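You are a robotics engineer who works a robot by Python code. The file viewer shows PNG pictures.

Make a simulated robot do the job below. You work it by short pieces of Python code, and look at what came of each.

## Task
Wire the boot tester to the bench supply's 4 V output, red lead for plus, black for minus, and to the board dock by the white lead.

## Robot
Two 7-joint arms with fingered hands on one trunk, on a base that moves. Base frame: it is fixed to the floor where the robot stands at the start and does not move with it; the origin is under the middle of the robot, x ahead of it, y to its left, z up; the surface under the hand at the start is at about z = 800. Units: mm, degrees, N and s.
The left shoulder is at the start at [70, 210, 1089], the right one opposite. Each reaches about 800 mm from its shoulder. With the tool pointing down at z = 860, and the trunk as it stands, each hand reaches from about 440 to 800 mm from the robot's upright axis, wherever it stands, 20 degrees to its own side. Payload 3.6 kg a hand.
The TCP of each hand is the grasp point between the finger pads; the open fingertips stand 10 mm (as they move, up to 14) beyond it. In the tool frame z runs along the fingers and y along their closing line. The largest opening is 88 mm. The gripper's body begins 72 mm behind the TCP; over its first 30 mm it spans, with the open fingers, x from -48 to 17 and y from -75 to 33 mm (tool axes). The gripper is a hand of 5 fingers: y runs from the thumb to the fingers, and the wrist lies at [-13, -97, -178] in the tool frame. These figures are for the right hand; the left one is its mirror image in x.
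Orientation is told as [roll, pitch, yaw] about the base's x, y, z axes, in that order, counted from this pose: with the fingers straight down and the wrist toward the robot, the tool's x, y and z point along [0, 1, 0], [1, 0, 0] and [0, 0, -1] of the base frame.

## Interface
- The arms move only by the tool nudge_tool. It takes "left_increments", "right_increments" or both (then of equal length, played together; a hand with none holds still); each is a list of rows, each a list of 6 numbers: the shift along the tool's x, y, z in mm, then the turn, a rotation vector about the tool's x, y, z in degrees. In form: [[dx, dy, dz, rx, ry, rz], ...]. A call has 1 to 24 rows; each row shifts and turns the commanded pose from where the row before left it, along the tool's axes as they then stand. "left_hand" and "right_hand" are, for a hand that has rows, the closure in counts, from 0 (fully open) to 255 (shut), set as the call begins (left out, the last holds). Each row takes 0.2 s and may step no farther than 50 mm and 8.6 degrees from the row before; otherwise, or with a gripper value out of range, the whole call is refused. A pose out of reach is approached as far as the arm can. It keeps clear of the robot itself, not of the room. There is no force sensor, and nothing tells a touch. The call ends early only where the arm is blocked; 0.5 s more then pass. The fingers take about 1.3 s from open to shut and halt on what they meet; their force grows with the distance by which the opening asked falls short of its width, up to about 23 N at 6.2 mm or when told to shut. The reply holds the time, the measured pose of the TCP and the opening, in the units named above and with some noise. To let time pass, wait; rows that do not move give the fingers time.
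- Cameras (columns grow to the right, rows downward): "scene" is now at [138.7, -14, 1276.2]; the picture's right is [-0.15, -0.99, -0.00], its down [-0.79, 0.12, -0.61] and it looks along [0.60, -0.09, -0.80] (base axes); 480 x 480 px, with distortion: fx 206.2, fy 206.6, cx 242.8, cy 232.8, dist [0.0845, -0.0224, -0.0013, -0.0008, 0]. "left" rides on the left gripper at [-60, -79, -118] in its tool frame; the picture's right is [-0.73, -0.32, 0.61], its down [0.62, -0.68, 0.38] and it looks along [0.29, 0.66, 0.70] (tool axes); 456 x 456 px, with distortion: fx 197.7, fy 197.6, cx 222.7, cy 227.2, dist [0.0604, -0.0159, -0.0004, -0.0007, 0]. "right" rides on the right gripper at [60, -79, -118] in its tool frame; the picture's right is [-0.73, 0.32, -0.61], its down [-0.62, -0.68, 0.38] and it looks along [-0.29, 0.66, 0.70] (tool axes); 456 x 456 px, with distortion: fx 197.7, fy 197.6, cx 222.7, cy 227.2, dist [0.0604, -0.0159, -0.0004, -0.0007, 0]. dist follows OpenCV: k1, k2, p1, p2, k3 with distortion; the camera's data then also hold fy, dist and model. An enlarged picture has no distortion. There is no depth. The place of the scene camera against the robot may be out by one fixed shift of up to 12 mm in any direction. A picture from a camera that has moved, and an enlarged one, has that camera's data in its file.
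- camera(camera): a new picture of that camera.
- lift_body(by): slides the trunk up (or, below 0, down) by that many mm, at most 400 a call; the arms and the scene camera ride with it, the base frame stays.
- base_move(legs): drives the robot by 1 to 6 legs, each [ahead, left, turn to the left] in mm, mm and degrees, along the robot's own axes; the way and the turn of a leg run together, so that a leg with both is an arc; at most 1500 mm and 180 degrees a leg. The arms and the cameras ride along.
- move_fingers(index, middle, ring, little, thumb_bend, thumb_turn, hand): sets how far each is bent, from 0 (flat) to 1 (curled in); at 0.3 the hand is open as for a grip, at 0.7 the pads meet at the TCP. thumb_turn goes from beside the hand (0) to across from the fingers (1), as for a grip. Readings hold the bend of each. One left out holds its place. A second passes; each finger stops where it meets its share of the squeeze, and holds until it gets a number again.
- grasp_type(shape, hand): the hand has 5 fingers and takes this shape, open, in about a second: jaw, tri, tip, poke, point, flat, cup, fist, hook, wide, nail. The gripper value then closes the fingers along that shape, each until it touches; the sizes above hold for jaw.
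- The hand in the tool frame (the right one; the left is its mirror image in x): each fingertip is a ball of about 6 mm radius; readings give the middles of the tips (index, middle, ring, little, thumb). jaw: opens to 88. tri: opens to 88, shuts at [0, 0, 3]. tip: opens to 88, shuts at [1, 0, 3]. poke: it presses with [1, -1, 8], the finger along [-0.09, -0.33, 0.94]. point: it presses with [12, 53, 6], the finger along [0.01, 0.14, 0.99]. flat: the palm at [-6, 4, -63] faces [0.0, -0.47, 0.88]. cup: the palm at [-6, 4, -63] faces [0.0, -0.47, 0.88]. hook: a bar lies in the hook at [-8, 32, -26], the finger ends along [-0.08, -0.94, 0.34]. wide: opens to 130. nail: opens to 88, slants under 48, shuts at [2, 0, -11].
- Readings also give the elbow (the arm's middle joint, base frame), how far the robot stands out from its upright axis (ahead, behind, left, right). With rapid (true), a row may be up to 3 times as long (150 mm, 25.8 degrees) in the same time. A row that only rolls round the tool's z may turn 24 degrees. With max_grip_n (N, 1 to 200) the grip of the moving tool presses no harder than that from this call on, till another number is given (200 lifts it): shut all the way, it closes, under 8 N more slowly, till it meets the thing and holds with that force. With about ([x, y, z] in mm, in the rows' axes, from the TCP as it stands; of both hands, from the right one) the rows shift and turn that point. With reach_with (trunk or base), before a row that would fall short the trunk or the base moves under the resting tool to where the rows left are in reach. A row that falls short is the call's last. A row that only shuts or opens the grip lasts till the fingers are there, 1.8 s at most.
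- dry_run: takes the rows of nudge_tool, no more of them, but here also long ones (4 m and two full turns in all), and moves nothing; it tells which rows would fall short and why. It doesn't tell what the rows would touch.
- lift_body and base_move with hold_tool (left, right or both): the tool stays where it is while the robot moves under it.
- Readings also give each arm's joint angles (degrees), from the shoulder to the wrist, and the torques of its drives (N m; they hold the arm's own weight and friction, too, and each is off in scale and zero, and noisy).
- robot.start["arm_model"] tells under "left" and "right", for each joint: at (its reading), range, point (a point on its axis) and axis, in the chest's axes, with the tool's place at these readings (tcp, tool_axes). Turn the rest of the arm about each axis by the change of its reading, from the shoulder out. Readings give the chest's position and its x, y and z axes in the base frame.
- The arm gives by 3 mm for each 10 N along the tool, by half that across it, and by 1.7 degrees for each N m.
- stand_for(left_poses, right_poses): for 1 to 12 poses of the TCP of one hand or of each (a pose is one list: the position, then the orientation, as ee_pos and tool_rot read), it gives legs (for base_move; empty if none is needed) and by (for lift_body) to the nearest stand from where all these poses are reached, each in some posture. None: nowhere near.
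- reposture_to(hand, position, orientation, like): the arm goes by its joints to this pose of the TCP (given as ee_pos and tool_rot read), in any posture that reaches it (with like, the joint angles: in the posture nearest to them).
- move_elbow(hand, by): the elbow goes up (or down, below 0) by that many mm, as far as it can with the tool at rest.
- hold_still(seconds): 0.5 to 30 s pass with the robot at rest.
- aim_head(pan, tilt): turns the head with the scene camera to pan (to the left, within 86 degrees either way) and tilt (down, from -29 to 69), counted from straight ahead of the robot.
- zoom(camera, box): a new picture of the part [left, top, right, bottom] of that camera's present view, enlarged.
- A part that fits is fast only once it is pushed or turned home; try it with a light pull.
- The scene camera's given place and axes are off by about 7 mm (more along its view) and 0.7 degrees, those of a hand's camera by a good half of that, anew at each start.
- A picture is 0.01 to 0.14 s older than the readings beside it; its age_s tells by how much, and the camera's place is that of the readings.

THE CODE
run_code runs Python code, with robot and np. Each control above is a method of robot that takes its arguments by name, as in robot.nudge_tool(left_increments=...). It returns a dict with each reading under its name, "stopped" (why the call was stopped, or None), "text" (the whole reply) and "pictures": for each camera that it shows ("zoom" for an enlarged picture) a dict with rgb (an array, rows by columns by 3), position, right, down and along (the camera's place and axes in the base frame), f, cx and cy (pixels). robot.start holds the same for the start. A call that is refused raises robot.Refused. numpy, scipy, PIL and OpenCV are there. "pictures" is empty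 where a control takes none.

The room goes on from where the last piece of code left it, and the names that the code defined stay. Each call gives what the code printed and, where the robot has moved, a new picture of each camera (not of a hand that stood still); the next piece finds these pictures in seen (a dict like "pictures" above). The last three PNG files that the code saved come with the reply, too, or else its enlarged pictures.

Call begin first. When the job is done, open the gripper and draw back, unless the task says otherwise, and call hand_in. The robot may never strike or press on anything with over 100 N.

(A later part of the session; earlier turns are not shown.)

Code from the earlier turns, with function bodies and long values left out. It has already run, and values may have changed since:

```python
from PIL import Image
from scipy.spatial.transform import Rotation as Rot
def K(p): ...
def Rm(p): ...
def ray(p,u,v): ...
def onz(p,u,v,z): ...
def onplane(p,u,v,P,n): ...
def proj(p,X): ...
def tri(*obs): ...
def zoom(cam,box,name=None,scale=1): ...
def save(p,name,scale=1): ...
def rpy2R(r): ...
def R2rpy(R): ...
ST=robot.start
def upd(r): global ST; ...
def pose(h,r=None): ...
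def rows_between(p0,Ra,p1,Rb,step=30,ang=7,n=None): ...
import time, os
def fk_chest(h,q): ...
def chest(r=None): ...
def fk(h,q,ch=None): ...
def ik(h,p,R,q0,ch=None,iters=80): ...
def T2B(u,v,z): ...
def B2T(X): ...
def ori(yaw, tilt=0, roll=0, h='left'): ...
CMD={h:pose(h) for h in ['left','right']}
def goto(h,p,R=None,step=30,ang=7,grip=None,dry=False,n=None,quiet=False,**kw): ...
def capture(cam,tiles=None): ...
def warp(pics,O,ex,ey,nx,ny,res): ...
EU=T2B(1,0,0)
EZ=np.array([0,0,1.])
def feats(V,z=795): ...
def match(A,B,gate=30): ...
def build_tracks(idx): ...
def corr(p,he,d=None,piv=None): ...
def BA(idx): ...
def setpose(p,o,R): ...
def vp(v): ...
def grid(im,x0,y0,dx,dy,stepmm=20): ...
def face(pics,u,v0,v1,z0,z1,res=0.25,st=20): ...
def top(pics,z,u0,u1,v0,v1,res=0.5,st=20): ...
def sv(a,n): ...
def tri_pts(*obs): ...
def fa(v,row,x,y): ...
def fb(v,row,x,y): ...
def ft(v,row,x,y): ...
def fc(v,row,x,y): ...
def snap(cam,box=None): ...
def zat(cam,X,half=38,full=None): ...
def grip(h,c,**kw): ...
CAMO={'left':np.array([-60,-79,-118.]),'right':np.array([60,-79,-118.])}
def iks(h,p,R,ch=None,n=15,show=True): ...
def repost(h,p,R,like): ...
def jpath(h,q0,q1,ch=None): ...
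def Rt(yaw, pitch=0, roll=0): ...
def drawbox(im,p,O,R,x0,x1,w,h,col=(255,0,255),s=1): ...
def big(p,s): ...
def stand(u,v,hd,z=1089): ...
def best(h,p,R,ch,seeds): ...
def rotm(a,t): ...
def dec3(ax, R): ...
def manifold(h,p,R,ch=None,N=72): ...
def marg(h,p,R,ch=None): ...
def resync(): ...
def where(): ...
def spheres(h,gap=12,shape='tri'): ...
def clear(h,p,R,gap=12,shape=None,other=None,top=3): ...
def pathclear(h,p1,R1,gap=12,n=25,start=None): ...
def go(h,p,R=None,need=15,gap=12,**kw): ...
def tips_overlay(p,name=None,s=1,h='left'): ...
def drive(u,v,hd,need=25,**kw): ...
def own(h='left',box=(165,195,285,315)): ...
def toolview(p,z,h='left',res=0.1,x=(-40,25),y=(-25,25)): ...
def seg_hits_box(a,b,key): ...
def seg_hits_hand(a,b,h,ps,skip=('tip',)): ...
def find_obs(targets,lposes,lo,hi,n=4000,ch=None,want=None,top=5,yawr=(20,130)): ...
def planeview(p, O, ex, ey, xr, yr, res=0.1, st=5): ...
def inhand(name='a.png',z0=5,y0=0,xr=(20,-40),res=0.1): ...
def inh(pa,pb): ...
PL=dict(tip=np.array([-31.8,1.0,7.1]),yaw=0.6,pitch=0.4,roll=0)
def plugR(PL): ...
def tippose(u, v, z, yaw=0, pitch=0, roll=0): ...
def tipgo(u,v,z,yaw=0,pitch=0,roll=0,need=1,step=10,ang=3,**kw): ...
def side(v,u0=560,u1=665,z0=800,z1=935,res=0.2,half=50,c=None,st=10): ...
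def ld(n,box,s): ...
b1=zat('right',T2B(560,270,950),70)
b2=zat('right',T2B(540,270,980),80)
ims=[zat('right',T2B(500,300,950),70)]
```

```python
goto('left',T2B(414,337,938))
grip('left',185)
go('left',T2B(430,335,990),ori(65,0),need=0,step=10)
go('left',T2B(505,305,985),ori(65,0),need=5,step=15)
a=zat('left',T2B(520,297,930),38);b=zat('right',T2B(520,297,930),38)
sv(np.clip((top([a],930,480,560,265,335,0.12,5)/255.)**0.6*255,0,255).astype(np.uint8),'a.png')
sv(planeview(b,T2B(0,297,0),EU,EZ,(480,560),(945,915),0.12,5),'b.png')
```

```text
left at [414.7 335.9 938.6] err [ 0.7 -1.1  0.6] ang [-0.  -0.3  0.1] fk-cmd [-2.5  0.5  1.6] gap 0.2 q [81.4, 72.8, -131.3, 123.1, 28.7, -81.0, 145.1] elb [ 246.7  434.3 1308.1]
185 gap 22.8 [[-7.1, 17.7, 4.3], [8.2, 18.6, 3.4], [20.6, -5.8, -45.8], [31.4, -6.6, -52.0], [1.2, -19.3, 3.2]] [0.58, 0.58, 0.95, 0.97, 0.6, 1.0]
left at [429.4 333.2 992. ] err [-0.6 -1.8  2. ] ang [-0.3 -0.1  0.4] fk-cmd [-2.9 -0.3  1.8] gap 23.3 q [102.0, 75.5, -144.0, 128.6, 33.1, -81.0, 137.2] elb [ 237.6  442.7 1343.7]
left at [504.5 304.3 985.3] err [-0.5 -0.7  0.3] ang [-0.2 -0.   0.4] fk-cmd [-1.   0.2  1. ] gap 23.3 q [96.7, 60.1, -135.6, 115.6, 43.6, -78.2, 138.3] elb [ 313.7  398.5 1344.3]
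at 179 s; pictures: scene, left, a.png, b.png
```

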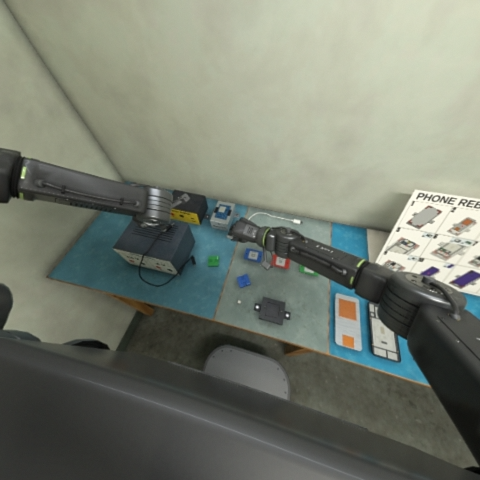

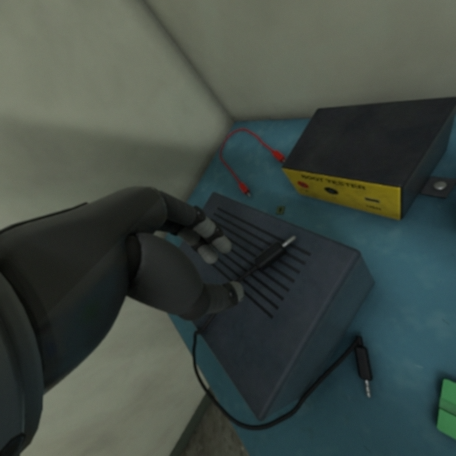

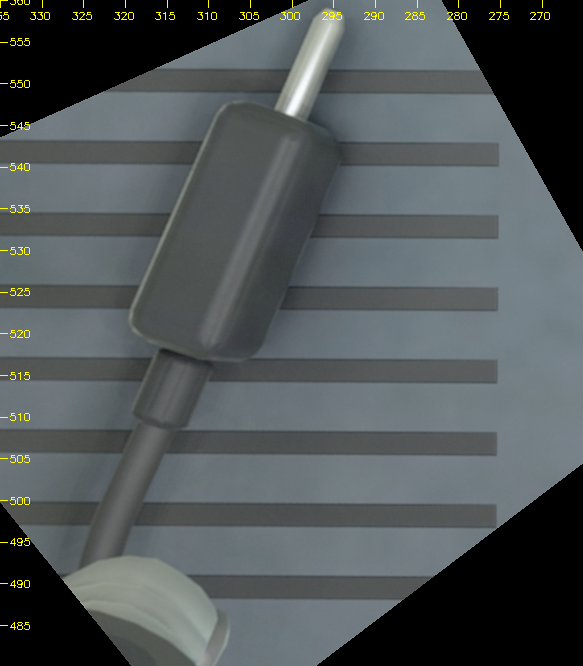

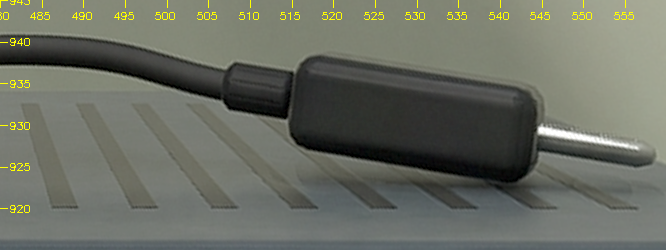

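```python
upd(robot.hold_still(seconds=2))
go('left',T2B(531,307,960),ori(68,0),need=5,step=12)
inhand(z0=28,xr=(30,-35));
tp,R=pose('left');b=zat('right',T2B(530,305,930),38)
sv(planeview(b,T2B(0,305,0),EU,EZ,(480,570),(960,915),0.12,5),'b.png')
```

```text
left at [531.4 305.6 961.3] err [ 0.4 -1.4  1.3] ang [-0.2 -0.   0.1] fk-cmd [-0.4 -0.2  1.8] gap 23.3 q [91.8, 54.7, -133.2, 106.2, 46.3, -74.9, 139.3] elb [ 332.7  385.6 1332.9]
at 182 s; pictures: scene, left, a.png, b.png
```

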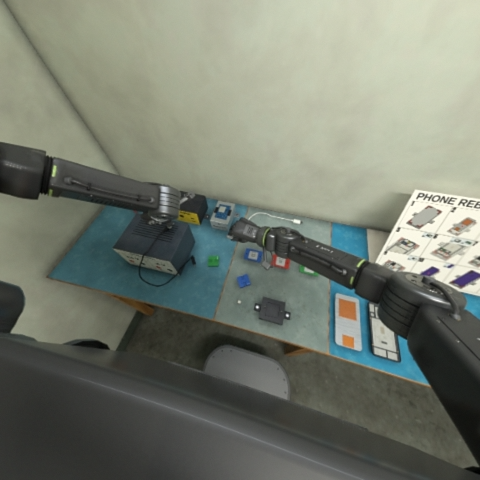

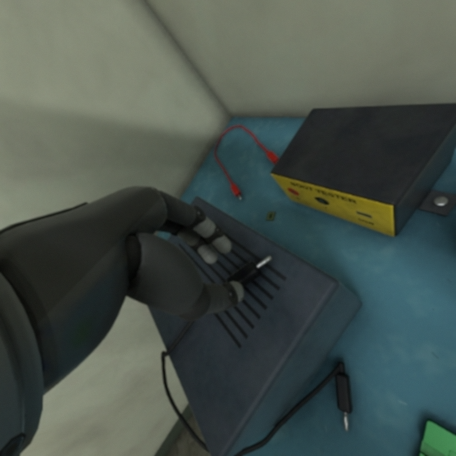

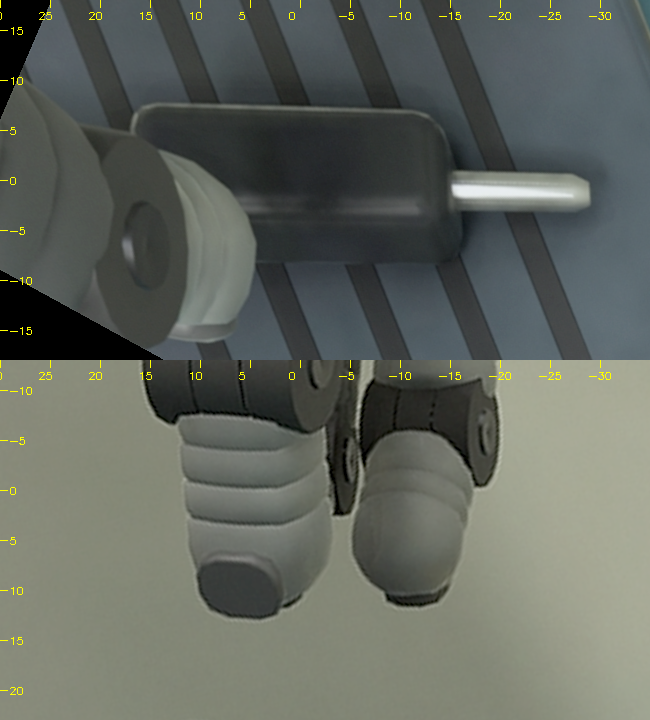

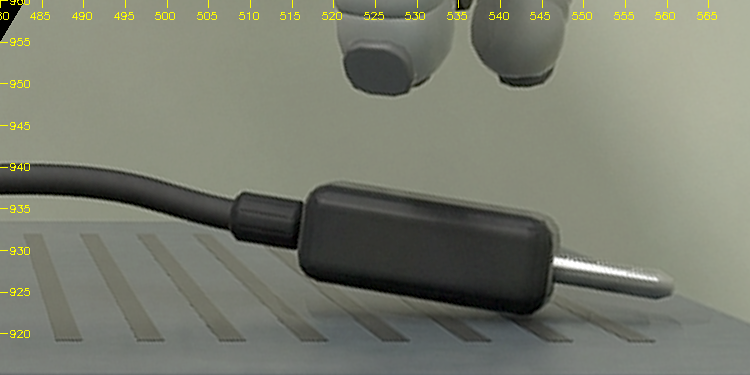

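```python
go('left',T2B(530.5,307.7,935.3),ori(67.5,0),need=-1,step=8)
inhand(z0=6,xr=(25,-40),name='a.png')
grip('left',222,max_grip_n=200);grip('left',242)
inhand(z0=6,xr=(25,-40),name='b.png')
sv(np.hstack([np.array(Image.open(n)) for n in ('a.png','b.png')]),'c.png');os.remove('a.png');os.remove('b.png')
```

```text
left at [530.3 307.4 936.6] err [-0.2 -0.3  1.3] ang [-0.3 -0.2  0.6] fk-cmd [-1.8  1.   1.8] gap 23.3 q [88.6, 52.9, -133.7, 103.1, 44.8, -72.6, 141.2] elb [ 340.7  381.2 1321.9]
222 gap 13.2 [[-8.7, 12.4, 3.1], [8.6, 11.8, 3.2], [20.8, -6.3, -46.7], [31.4, -6.9, -50.9], [-0.4, -13.4, 2.8]] [0.65, 0.65, 0.95, 0.96, 0.64, 1.0]
242 gap 8.1 [[-9.2, 7.9, 3.2], [3.9, 9.0, 1.5], [20.9, -5.7, -51.0], [29.7, -6.5, -55.1], [-0.1, -10.5, 1.3]] [0.69, 0.67, 0.98, 0.99, 0.66, 1.0]
at 186 s; pictures: scene, left, c.png
```

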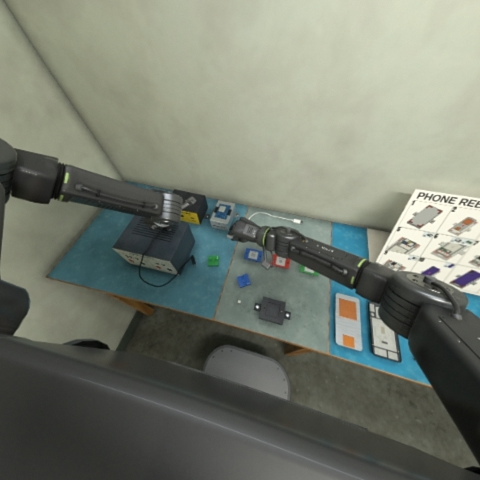

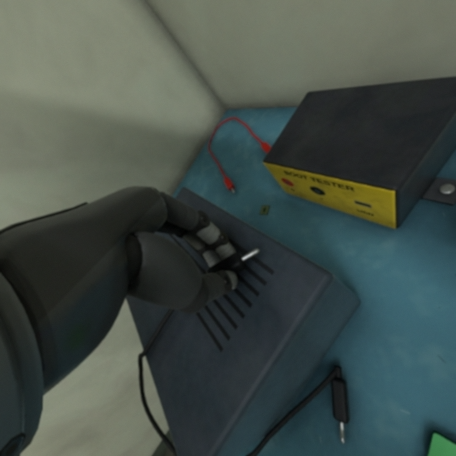

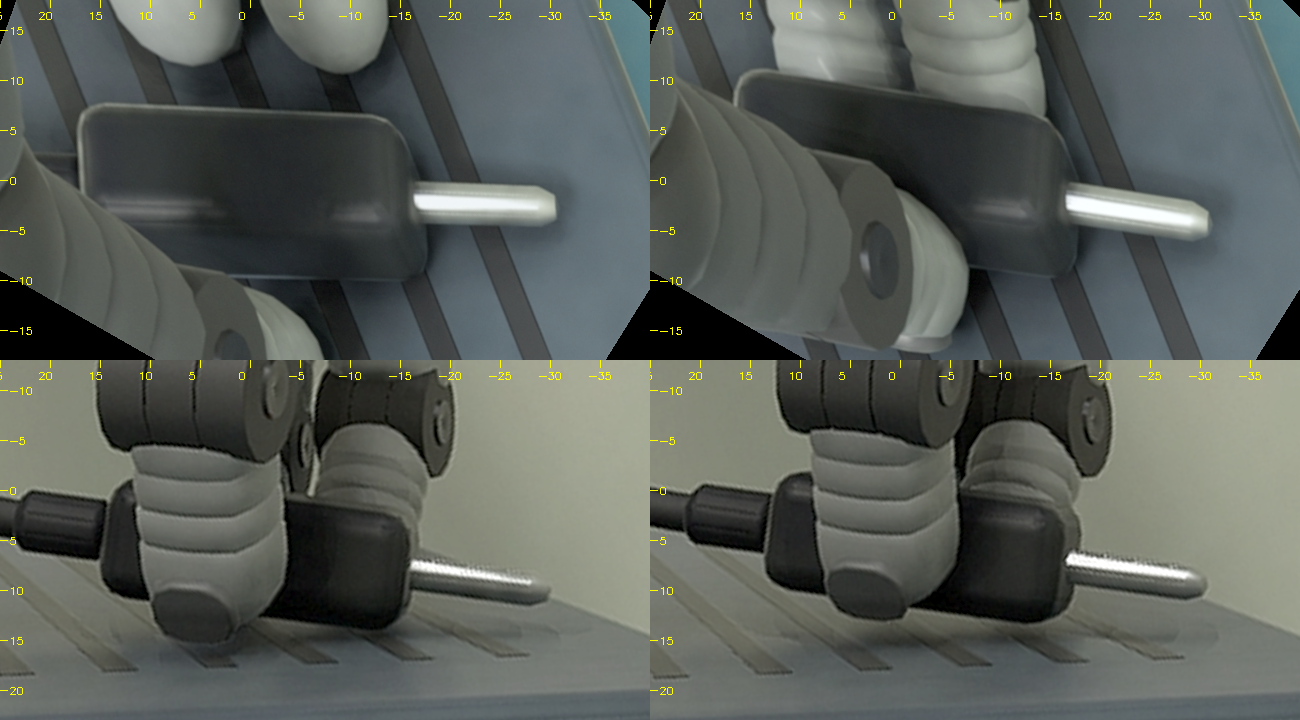

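```python
go('left',T2B(520,305,955),ori(68,0),need=-1,step=6)
inhand(z0=6,xr=(25,-40),name='a.png');print(ST['left_fingertips'])
for p,R in [((440,290,960),ori(70,0)),((375,280,950),ori(75,5)),((370,280,900),ori(85,8)),((375,278,848),ori(95,8)),((375,278,848),ori(95,8,-15)),((375,278,848),ori(95,8,-25))]:print(marg('left',T2B(*p),R),clear('left',T2B(*p),R,10,other=CMD['right'],top=2))
```

```text
left at [520.  304.6 955.3] err [ 0.  -0.4  0.3] ang [-0.3 -0.2  0.1] fk-cmd [-1.8  0.7  2.6] gap 8.6 q [92.7, 55.3, -135.3, 108.6, 45.1, -75.2, 141.5] elb [ 329.4  387.4 1331.4]
[[-6.8, 10.2, 3.5], [6.8, 9.4, 3.9], [20.5, -3.8, -55.8], [30.9, -3.7, -59.6], [-1.2, -8.8, 2.5]]
0 [(26.0, 'supply', 'tip'), (125.5, 'other f', 'cam')]
1 [(33.9, 'supply', 'tip'), (141.4, 'table', 'tip')]
5 [(33.4, 'supply', 'tip'), (91.1, 'table', 'tip')]
6 [(30.3, 'supply', 'tip'), (39.1, 'table', 'tip')]
14 [(29.8, 'supply', 'tip'), (36.3, 'table', 'tip')]
16 [(29.4, 'supply', 'tip'), (34.7, 'table', 'tip')]
at 187 s; pictures: scene, left, a.png
```

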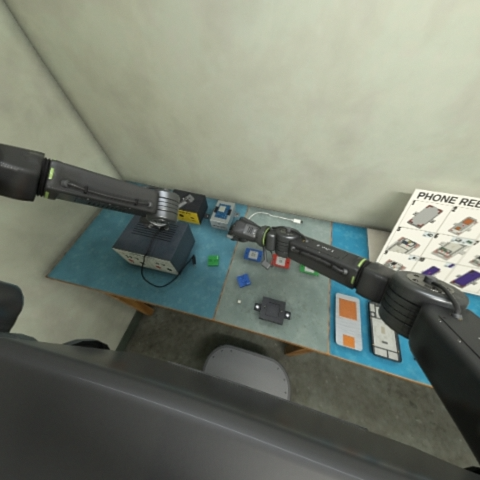

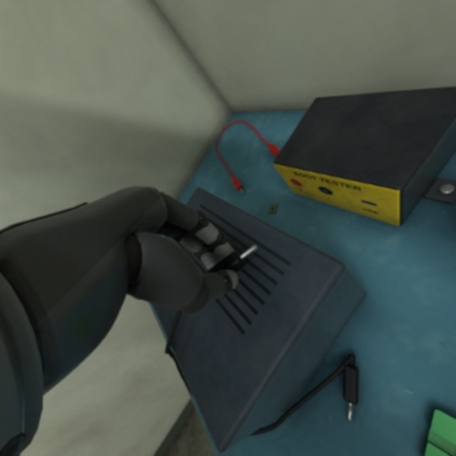

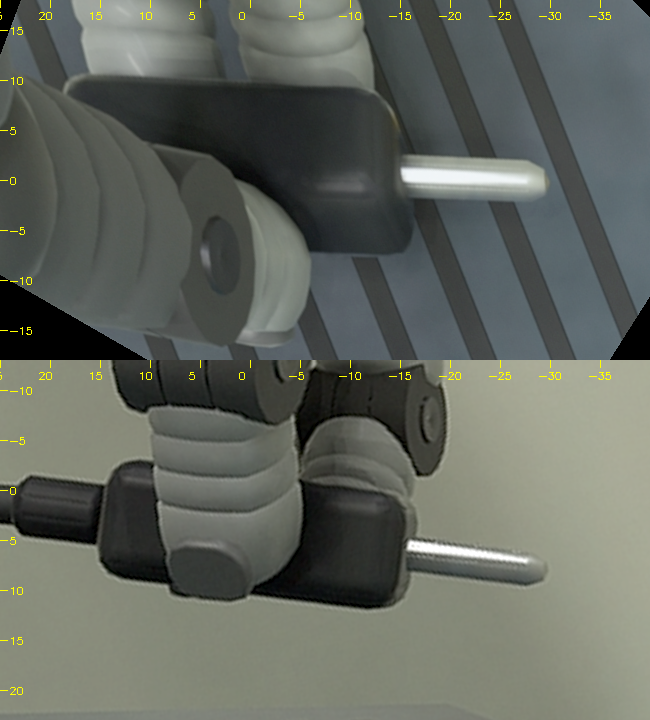

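```python
go('left',T2B(450,290,965),ori(68,3,-12),need=5,step=10,ang=4)
go('left',T2B(375,280,955),ori(75,6,-15),need=5,step=10,ang=4)
s1=zat('scene',T2B(400,230,850),60)
go('left',T2B(365,278,890),ori(86,6,-15),need=5,step=10,ang=4)
s2=zat('scene',T2B(400,230,850),60)
sv(np.hstack([s1['rgb'],s2['rgb']]),'a.png')
lp=[(T2B(380,278,848),ori(90,6,-15)),(T2B(365,278,890),ori(86,6,-15))]
OB=find_obs([T2B(418,278,841),T2B(370,278,860)],lp,(250,-20,860),(390,160,980),n=3000)
```

```text
left at [449.5 290.  965.3] err [-0.5 -0.   0.3] ang [ 0.1 -0.1  0.4] fk-cmd [-2.8 -0.4  1.5] gap 8.8 q [88.1, 72.3, -127.4, 122.9, 42.7, -73.0, 136.9] elb [ 254.6  432.  1324.7]
left at [374.8 279.4 956. ] err [-0.2 -0.6  1. ] ang [0.  0.1 0.2] fk-cmd [-2.6 -1.3  3. ] gap 8.8 q [75.6, 81.8, -123.1, 134.1, 32.1, -74.1, 148.1] elb [ 203.4  445.8 1313.4]
left at [363.9 277.6 891.8] err [-1.1 -0.4  1.8] ang [-0.2 -0.2 -0. ] fk-cmd [-2.3 -0.1  1.7] gap 8.8 q [65.2, 71.8, -123.5, 124.4, 28.7, -71.2, 166.5] elb [ 237.3  432.7 1283. ]
10.9 tcp [419.6 141.5 878. ] rpy [  7.8 -45.8  10.4] cam [275.8  95.1 908.4] 26 77.3
10.7 tcp [397.8 147.5 856.4] rpy [  9.9 -32.1   7.8] cam [263.4 109.5 921.7] 25 66.0
10.7 tcp [426.3 131.4 844.8] rpy [ 10.  -41.4   5.3] cam [282.8  94.6 887.7] 24 50.5
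10.2 tcp [412.9 126.6 939.5] rpy [-59.7 -42.4  54.6] cam [270.9  90.  892. ] 25 48.1
9.7 tcp [412.  137.3 901.5] rpy [-25.7 -40.4  30.4] cam [261.3 106.7 911.6] 24 56.7
at 193 s; pictures: scene, left, a.png
```

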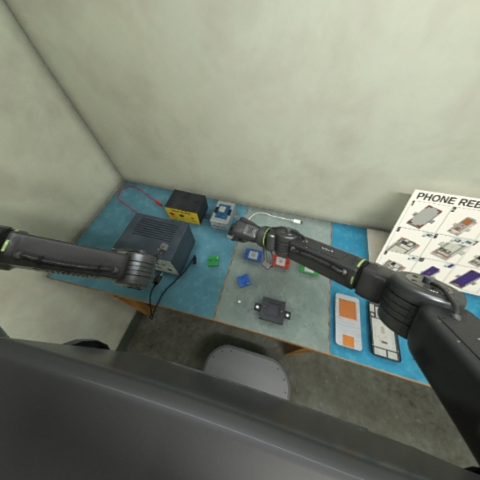

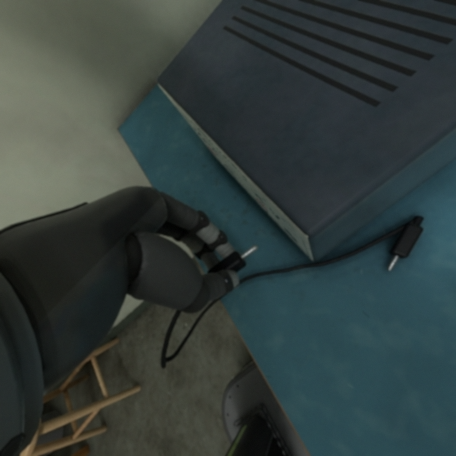

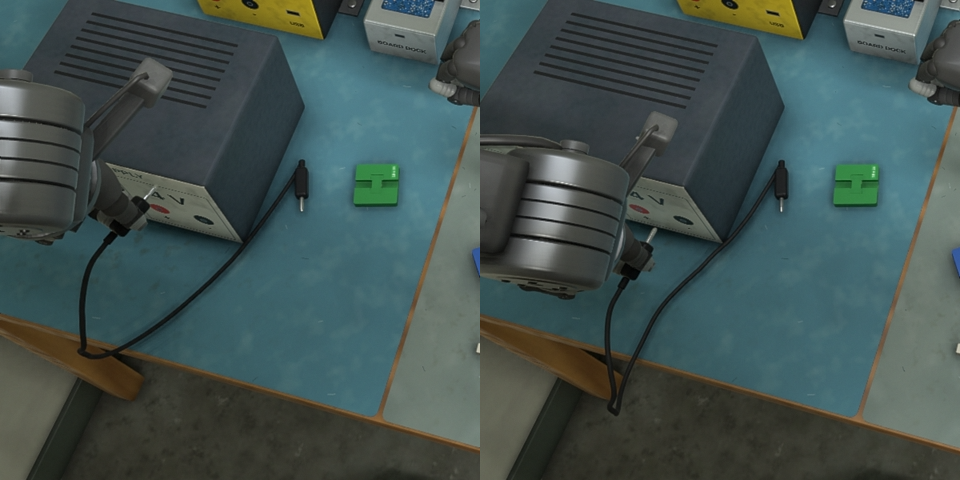

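```python
_,po,Ro,*_=OB[4]
go('right',T2B(480,70,940),Ro)
go('right',po,Ro)
inhand(z0=6,xr=(25,-40),name='a.png')
p=zat('right',T2B(418,278,841),38);sv(planeview(p,T2B(418.3,278,0)-Rt(-1.8)[:,1]*278,Rt(-1.8)[:,1],EZ,(335,245),(870,815),0.12,5),'b.png')
```

```text
right at [482.6  68.  939.8] err [ 2.6 -2.  -0.2] ang [-0.2  0.2  0.1] fk-cmd [-0.5 -1.   0.5] gap 0.1 q [-7.3, -0.3, -45.3, 94.0, -56.4, -13.4, 32.5] elb [ 117.4 -251.5 1040.4]
right at [412.2 135.4 899.7] err [ 0.2 -1.9 -1.8] ang [-0.2  0.2  0.1] fk-cmd [-2.7 -0.5  0.3] gap 0.1 q [-4.7, -3.4, -62.0, 80.1, -93.0, -27.9, 72.3] elb [ 123.8 -230.3 1039.8]
at 197 s; pictures: scene, right, a.png, b.png
```

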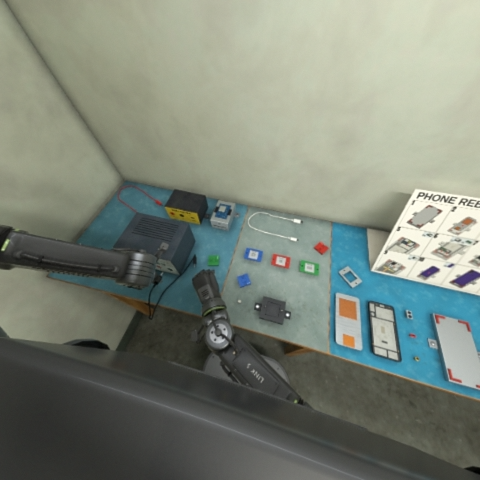

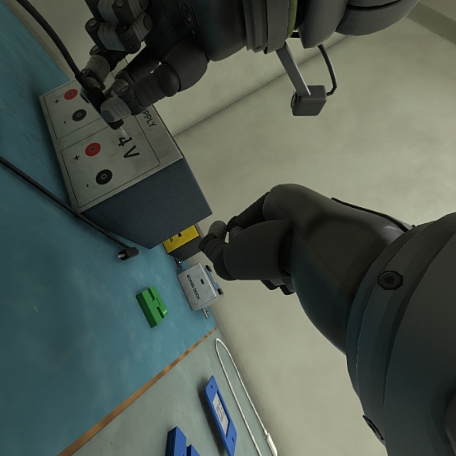

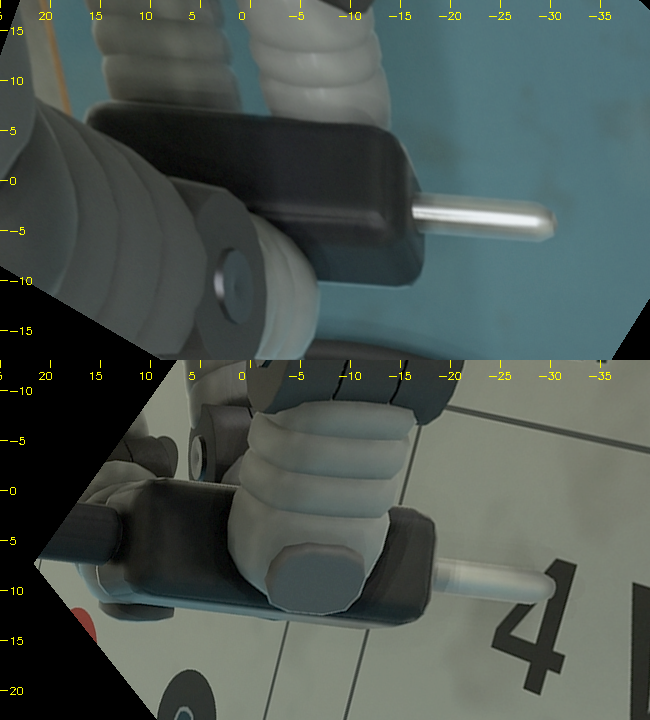

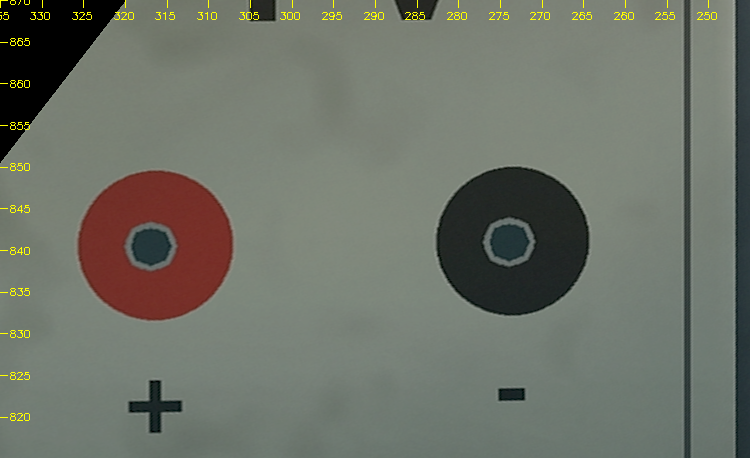

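```python
def setPL(tipa,tipb,basea,baseb):
    t,e=inh(tipa,tipb);b,e2=inh(basea,baseb);d=(t-b)/np.linalg.norm(t-b)
    PL.update(tip=t,yaw=np.degrees(np.arctan2(d[1],-d[0])),pitch=np.degrees(np.arcsin(d[2])));print(PL,e,e2,np.linalg.norm(t-b))
setPL((553,222),(553,588),(415,212),(420,577))
SOCK=dict(sb=(420.3,276.5,841,-1.8),sr=(421.6,319,841,-1.8),tr=(647.6,373.9,841,0),tb=(647.6,331.7,841.3,0),tu=(647.4,284.6,841.6,0),dk=(647,171.6,841.6,0))
def sockgo(k,g,dv=0,dz=0,yaw=0,pitch=0,roll=0,**kw):
    u,v,z,y=SOCK[k];X=B2T(T2B(u,v,z)+Rt(y)@np.array([-g,dv,dz]));return tipgo(*X,y+yaw,pitch,roll,**kw)
REL={}
def relview(k,cams=('right','scene'),w=14,res=0.06,name='a.png',off=(0,0)):
    u,v,z,y=SOCK[k];O=T2B(u,v,z);R=Rt(y);ims=[];REL.clear();REL.update(k=k,res=res,w=w,O=O,R=R,c=[],off=off)
    for c in cams:
        p=zat(c,O,38 if c!='scene' else 40) if isinstance(c,str) else c
        ims.append(planeview(p,O,R[:,1],R[:,2],(off[0]+w,off[0]-w),(off[1]+w,off[1]-w),res,2 if w<12 else 4));REL['c'].append(R.T@(p['position']-O))
    REL['W']=ims[0].shape[1];sv(np.hstack(ims),name);print('cams',REL['c'])
def rel(*picks):
    # picks: per camera ((socket x,y),(tip x,y)) in the joined picture
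    A=[];b=[]
    for c,(s,t) in zip(REL['c'],picks):
        dv=-(t[0]-s[0])*REL['res'];dz=-(t[1]-s[1])*REL['res']
        A+=[[(c[1]-dv)/c[0],1,0],[(c[2]-dz)/c[0],0,1]];b+=[dv,dz]
    A=np.array(A);x=np.linalg.lstsq(A,b,rcond=None)[0]
    print('gap %.2f dv %.2f dz %.2f'%tuple(x),'res',np.round(A@x-b,2).tolist());return x
p,R=tippose(413,276.5,841,-1.8,0,-15);print(B2T(p),R2rpy(R),marg('left',p,R),clear('left',p,R,10,other=CMD['right']))
p,R=tippose(434.3,276.5,841,-1.8,0,-15);print(B2T(p),R2rpy(R),marg('left',p,R),clear('left',p,R,10,other=CMD['right']))
```

```text
{'tip': array([-29.2,  -1.8,   9.9]), 'yaw': np.float64(-0.050980973014822226), 'pitch': np.float64(5.308515824227847), 'roll': 0} [0. 0.] [0.3 0.3] 13.526318645862824
[383.1 281.  847.4] [-5.3 15.  64.1] 15 [(21.0, 'supply', 'tip'), (36.1, 'table', 'tip'), (58.0, 'other f', 'wrist')]
[404.4 281.  847.4] [-5.3 15.  64.1] 15 [(-0.3, 'supply', 'tip'), (36.1, 'table', 'tip'), (56.4, 'other f', 'wrist')]
at 197 s; pictures: none, as the robot has not moved
```

```python
sockgo('sb',16,roll=-15,step=8)
sockgo('sb',7,roll=-15,step=5)
upd(robot.aim_head(pan=40,tilt=58))
relview('sb',w=16);inhand(z0=8,xr=(25,-40),name='b.png')
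```

```text
left at [373.9 281.4 848.4] err [-0.5 -0.1  1. ] ang [-0.3  0.   0.3] fk-cmd [-2.6 -0.8  1.6] gap 9.0 q [58.6, 65.9, -119.2, 114.5, 31.2, -67.8, 169.0] elb [ 257.7  417.7 1255.6]
left at [383.  280.2 849.6] err [-0.5 -1.   2.2] ang [-0.3  0.   0.4] fk-cmd [-2.7 -0.6  1.8] gap 8.2 q [59.0, 65.2, -118.5, 113.3, 32.5, -67.7, 167.9] elb [ 262.1  417.1 1255.2]
cams [array([-155.5, -180. ,   72.5]), array([-220.1, -291.9,  676.1])]
at 201 s; pictures: scene, left, a.png, b.png
```

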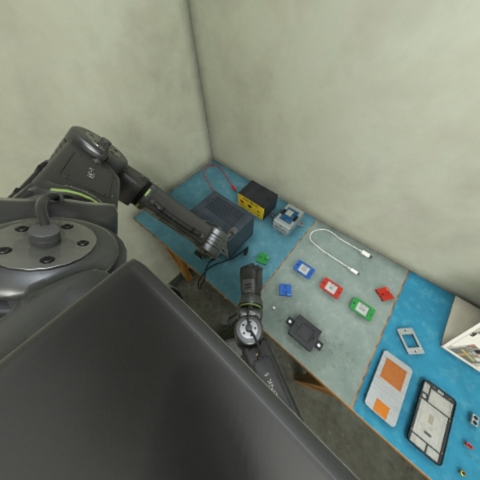

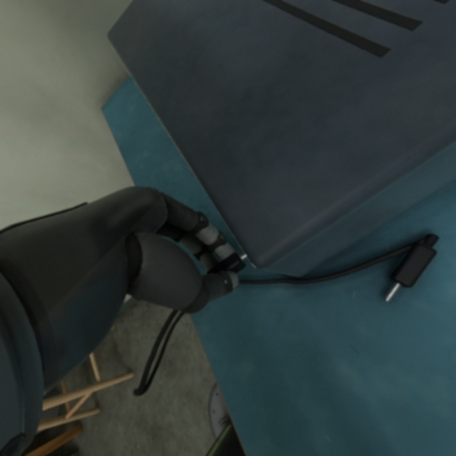

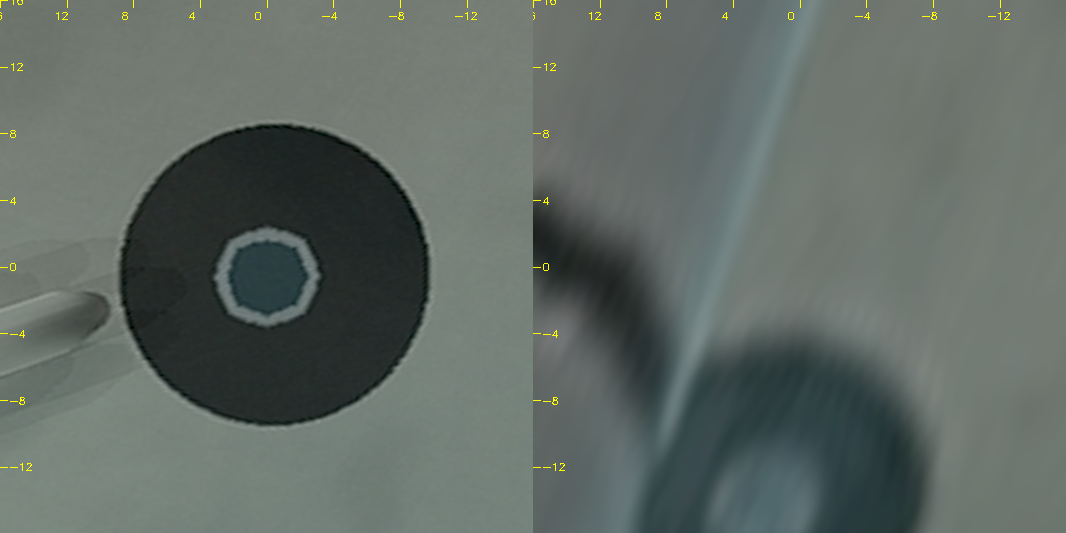

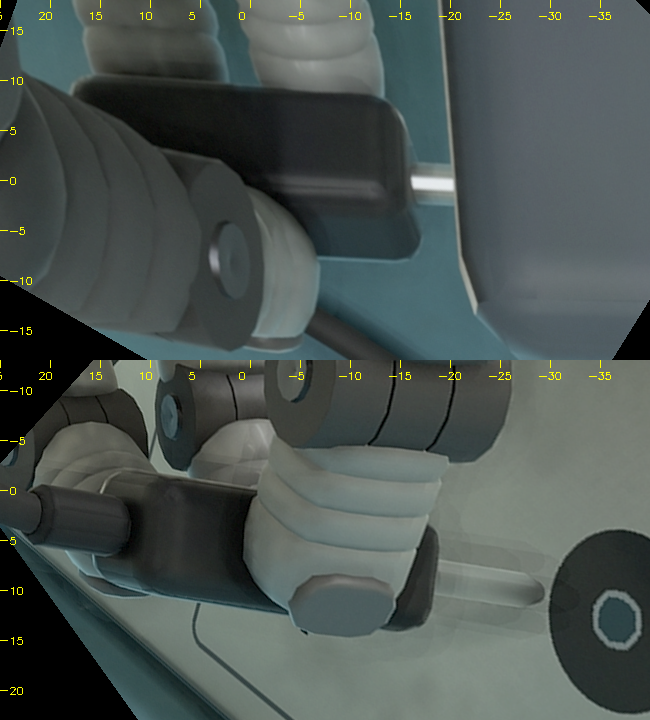

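```python
upd(robot.aim_head(pan=15,tilt=58))
OBS1=CMD['right']
v1=zat('right',T2B(420,276.5,841),38)
Rg=Rot.from_euler('z',25,degrees=True).as_matrix()@OBS1[1];pg=T2B(385,60,905)-Rg@CAMO['right']
print(B2T(pg),clear('right',pg,Rg,other=CMD['left']),marg('right',pg,Rg))
go('right',pg,Rg)
v2=zat('right',T2B(420,276.5,841),38)
relview('sb',(v1,v2),w=16)
save(v2,'b.png')
```

```text
[508.7 151.4 894.9] [(70.5, 'other cam', 'f'), (79.9, 'supply', 'f'), (81.1, 'table', 'cam')] 25
right at [508.5 150.7 894.2] err [-0.2 -0.7 -0.7] ang [-0.1  0.2  0.1] fk-cmd [-2.3 -1.2  1.6] gap 0.1 q [31.7, 2.7, -83.8, 64.4, -104.5, -14.8, 121.9] elb [ 299.8 -260.1 1083.6]
cams [array([-155.6, -179.9,   72.5]), array([ -30.2, -222.6,   66.2])]
at 204 s; pictures: scene, right, a.png, b.png
```

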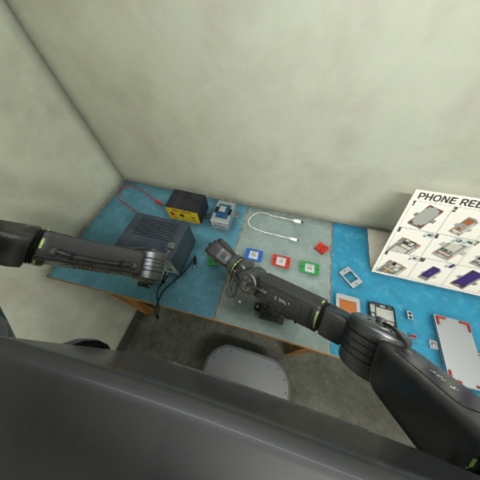

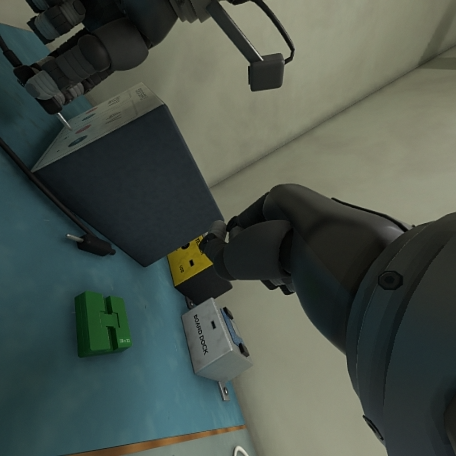

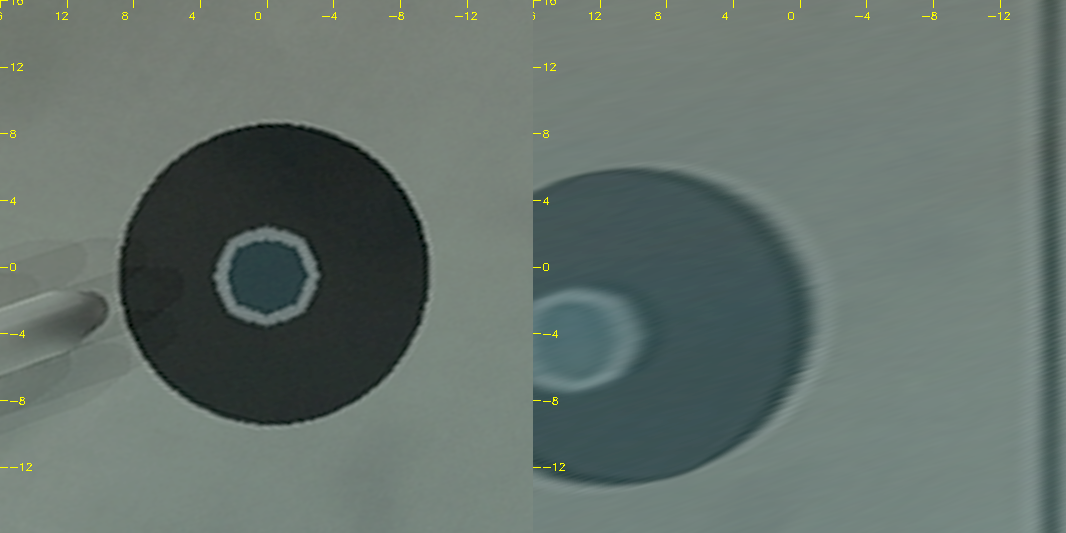

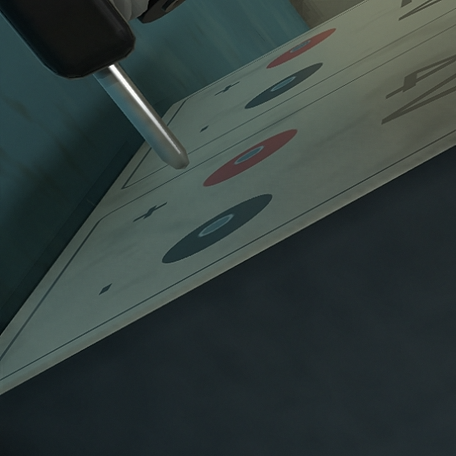

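```python
def relview(k,cams=('right',),w=16,res=0.06,name='a.png',off=(-6,0),hh=10):
    u,v,z,y=SOCK[k];O=T2B(u,v,z);R=Rt(y);ims=[];REL.clear();REL.update(k=k,res=res,O=O,R=R,c=[],w=w,hh=hh,off=off)
    for c in cams:
        p=zat(c,O,38 if c!='scene' else 40) if isinstance(c,str) else c
        d=O-p['position'];D=np.linalg.norm(d);d/=D;e1=np.cross(d,EZ);e1/=np.linalg.norm(e1);e2=np.cross(e1,d)
        ims.append(planeview(p,O,e1,e2,(off[0]-w,off[0]+w),(off[1]+hh,off[1]-hh),res,2 if w<12 else 4));REL['c'].append((R.T@e1,R.T@e2,R.T@d,D))
    REL['W']=ims[0].shape[1]
    if name:sv(np.hstack(ims),name)
    return np.hstack(ims)
def rel(*picks):
    A=[];b=[]
    for (e1,e2,d,D),(s,t) in zip(REL['c'],picks):
        dx=(t[0]-s[0])*REL['res'];dy=-(t[1]-s[1])*REL['res'];A+=[e1-d*dx/D,e2-d*dy/D];b+=[dx,dy]
    A=np.array(A);x=np.linalg.lstsq(A,b,rcond=None)[0]
    print('gap %.2f dv %.2f dz %.2f'%(-x[0],x[1],x[2]),'res',np.round(A@x-b,2).tolist());return x
relview('sb',(v1,v2),off=(-9,0));
```

```text
at 204 s; pictures: a.png
```

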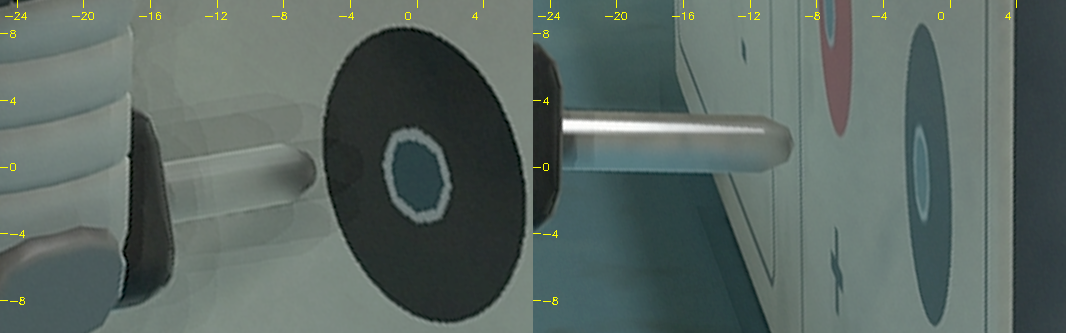

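```python
def slope(*pp):
    N=[]
    for (e1,e2,d,D),(a,b) in zip(REL['c'],pp):
        r=REL['res'];W=REL['W']
        def P3(q): return d*D+e1*(REL['off'][0]-REL['w']+(q[0]%W)*r)+e2*(REL['off'][1]+REL['hh']-q[1]*r)
        N.append(np.cross(P3(a),P3(b)))
    t=np.linalg.svd(np.array([n/np.linalg.norm(n) for n in N]))[2][-1] if len(N)>1 else np.array([N[0][2],0,-N[0][0]])
    t=t*np.sign(t[0]);print('yaw %.1f pitch(down) %.1f'%(np.degrees(np.arctan2(t[1],t[0])),np.degrees(np.arctan2(-t[2],t[0]))))
x=rel(((417,175),(307,170)),((921,173),(791,145)))
slope(((168,192),(280,172)),((565,139),(770,143)))
def adj(dg=0,dv=0,dz=0,yaw=0,pitch=0,k=None,step=3,ang=2,roll=0,**kw):
    # move the pin tip forward/left/up in the socket's axes and turn the plug about its tip
    Rs=Rt(SOCK[k or REL['k']][3]);p,R=CMD['left'];X=p+R@PL['tip']+Rs@np.array([dg,dv,dz])
    R2=Rs@Rot.from_euler('ZYX',[yaw,pitch,roll],degrees=True).as_matrix()@Rs.T@R
    return goto('left',X-R2@PL['tip'],R2,step=step,ang=ang,**kw)
adj(-x[0]-2.5,-x[1],-x[2],0,-3.3)
v2=zat('right',T2B(420,276.5,841),38)
go('right',*OBS1);v1=zat('right',T2B(420,276.5,841),38)
relview('sb',(v1,v2),off=(-6,0),w=13,res=0.05);
```

```text
gap 7.73 dv 0.97 dz 1.70 res [-0.0, 0.07, -0.01, -0.07]
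yaw 3.5 pitch(down) 4.4
left at [388.3 278.9 844.1] err [-0.  -1.2  0.1] ang [-0.   0.   0.5] fk-cmd [-2.  -1.5  1. ] gap 8.5 q [54.8, 65.3, -115.3, 113.0, 27.4, -67.6, 170.6] elb [ 257.5  416.2 1249.3]
right at [411.6 135.5 900.9] err [-0.4 -1.8 -0.6] ang [-0.2  0.  -0. ] fk-cmd [-1.1 -1.2  0.4] gap 0.1 q [-1.0, -1.8, -66.8, 80.0, -88.5, -32.3, 72.5] elb [ 141.4 -237.1 1039.4]
at 206 s; pictures: scene, right, left, a.png
```

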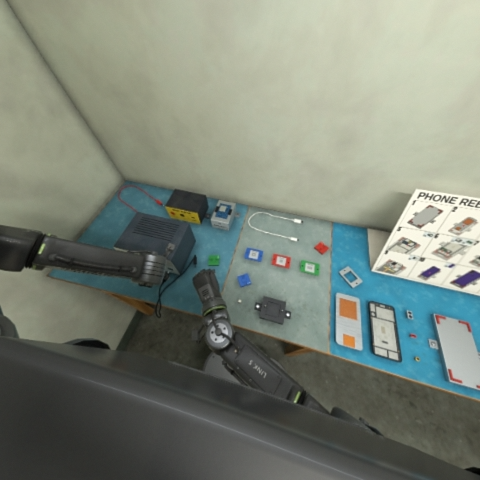

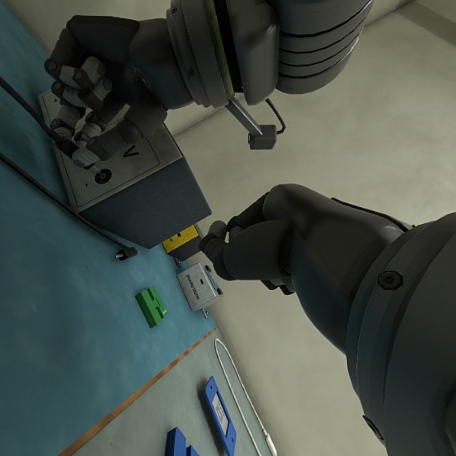

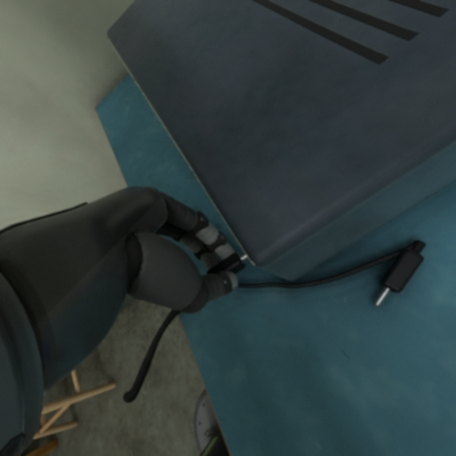

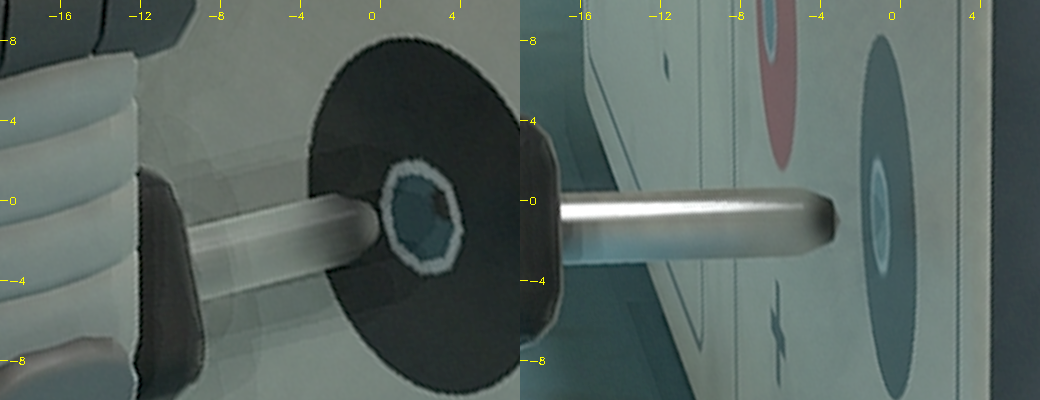

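```python
x=rel(((421,216),(368,221)),((880,216),(833,219)))
slope(((192,263),(330,229)),((565,228),(800,222)))
t0=np.array(ST['left_joint torques'])
adj(0,-x[1],-x[2])
a=relview('sb',off=(-6,0),w=13,res=0.05,name=None)
adj(6,step=1.5);print(np.array(ST['left_joint torques'])-t0,ST['left_fingertips'])
b=relview('sb',off=(-6,0),w=13,res=0.05,name=None);sv(np.hstack([a,b]),'a.png')
```

```text
gap 2.17 dv 1.52 dz -0.35 res [0.01, -0.16, 0.02, 0.16]
yaw 5.6 pitch(down) 2.4
left at [387.9 278.  845.4] err [-0.4 -0.5  1. ] ang [0.1 0.  0.5] fk-cmd [-2.1 -0.5  1. ] gap 9.1 q [54.9, 65.3, -115.2, 113.3, 27.5, -67.9, 170.6] elb [ 256.3  415.3 1245.7]
left at [392.5 278.  844.6] err [-1.7 -0.3  0.2] ang [0.1 0.  0.5] fk-cmd [-2.9 -0.2  1.3] gap 9.0 q [55.2, 64.9, -114.8, 112.6, 28.3, -67.9, 169.9] elb [ 257.2  415.9 1247.3]
[ 0.8 -0.6  0.7 -0.1 -0.3  0.1  0.1] [[-6.5, 9.8, 3.7], [8.1, 8.8, 2.6], [20.5, -3.8, -55.8], [30.9, -3.7, -59.6], [-0.2, -10.0, 1.7]]
at 208 s; pictures: scene, left, a.png
```

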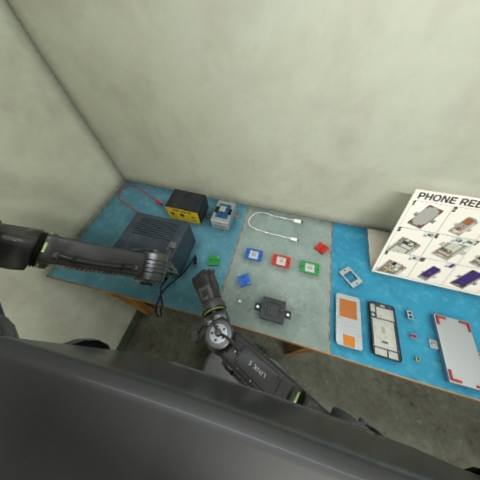

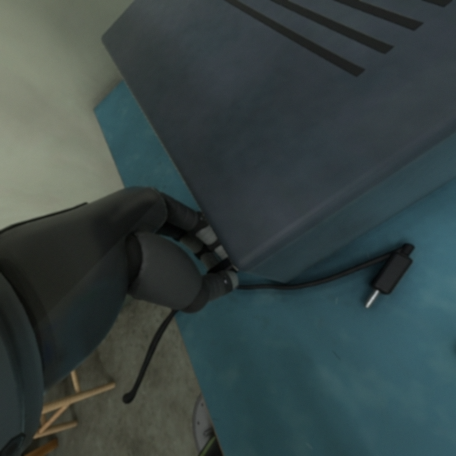

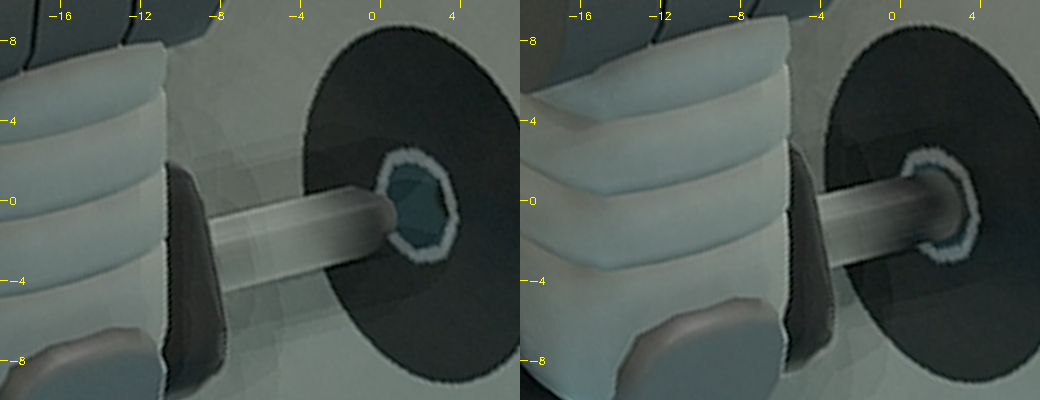

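```python
ims=[]
for d in (4,4):
    adj(d,step=1.5);print(np.array(ST['left_joint torques'])-t0,ST['left_fingertips'])
    ims.append(relview('sb',off=(-6,0),w=13,res=0.05,name=None))
sv(np.hstack(ims),'a.png')
go('right',pg,Rg);relview('sb',off=(-12,4),w=22,hh=18,res=0.07,name='b.png');
```

```text
left at [396.4 278.6 845.8] err [-1.8  0.4  1.4] ang [0.1 0.  0.5] fk-cmd [-3.2 -0.3  1.4] gap 9.0 q [55.4, 64.6, -114.5, 112.1, 28.9, -67.8, 169.3] elb [ 262.2  412.1 1247.7]
[ 1.8 -0.8  1.5  0.1 -0.5  0.3  0.1] [[-7.3, 9.0, 2.0], [8.1, 8.8, 2.6], [20.5, -3.8, -55.8], [30.9, -3.7, -59.6], [-0.2, -10.0, 1.7]]
left at [400.6 277.5 845.6] err [-1.6 -0.6  1.2] ang [ 0.1 -0.1  0.4] fk-cmd [-4.6 -0.9  1.3] gap 9.0 q [55.5, 64.2, -114.2, 111.5, 29.4, -67.7, 168.9] elb [ 262.4  413.1 1247.3]
[ 3.3 -1.6  3.  -0.3 -1.   0.5  0.1] [[-7.2, 9.7, 3.6], [8.1, 8.8, 2.6], [20.5, -3.8, -55.8], [30.9, -3.7, -59.6], [-0.2, -10.0, 1.7]]
right at [507.9 148.7 893.2] err [-0.8 -2.8 -1.7] ang [-0.   0.1 -0. ] fk-cmd [-2.1 -1.8 -1. ] gap 0.1 q [32.0, 2.7, -84.5, 64.2, -104.3, -15.4, 122.2] elb [ 300.5 -258.8 1084.1]
at 211 s; pictures: scene, right, left, a.png, b.png
```

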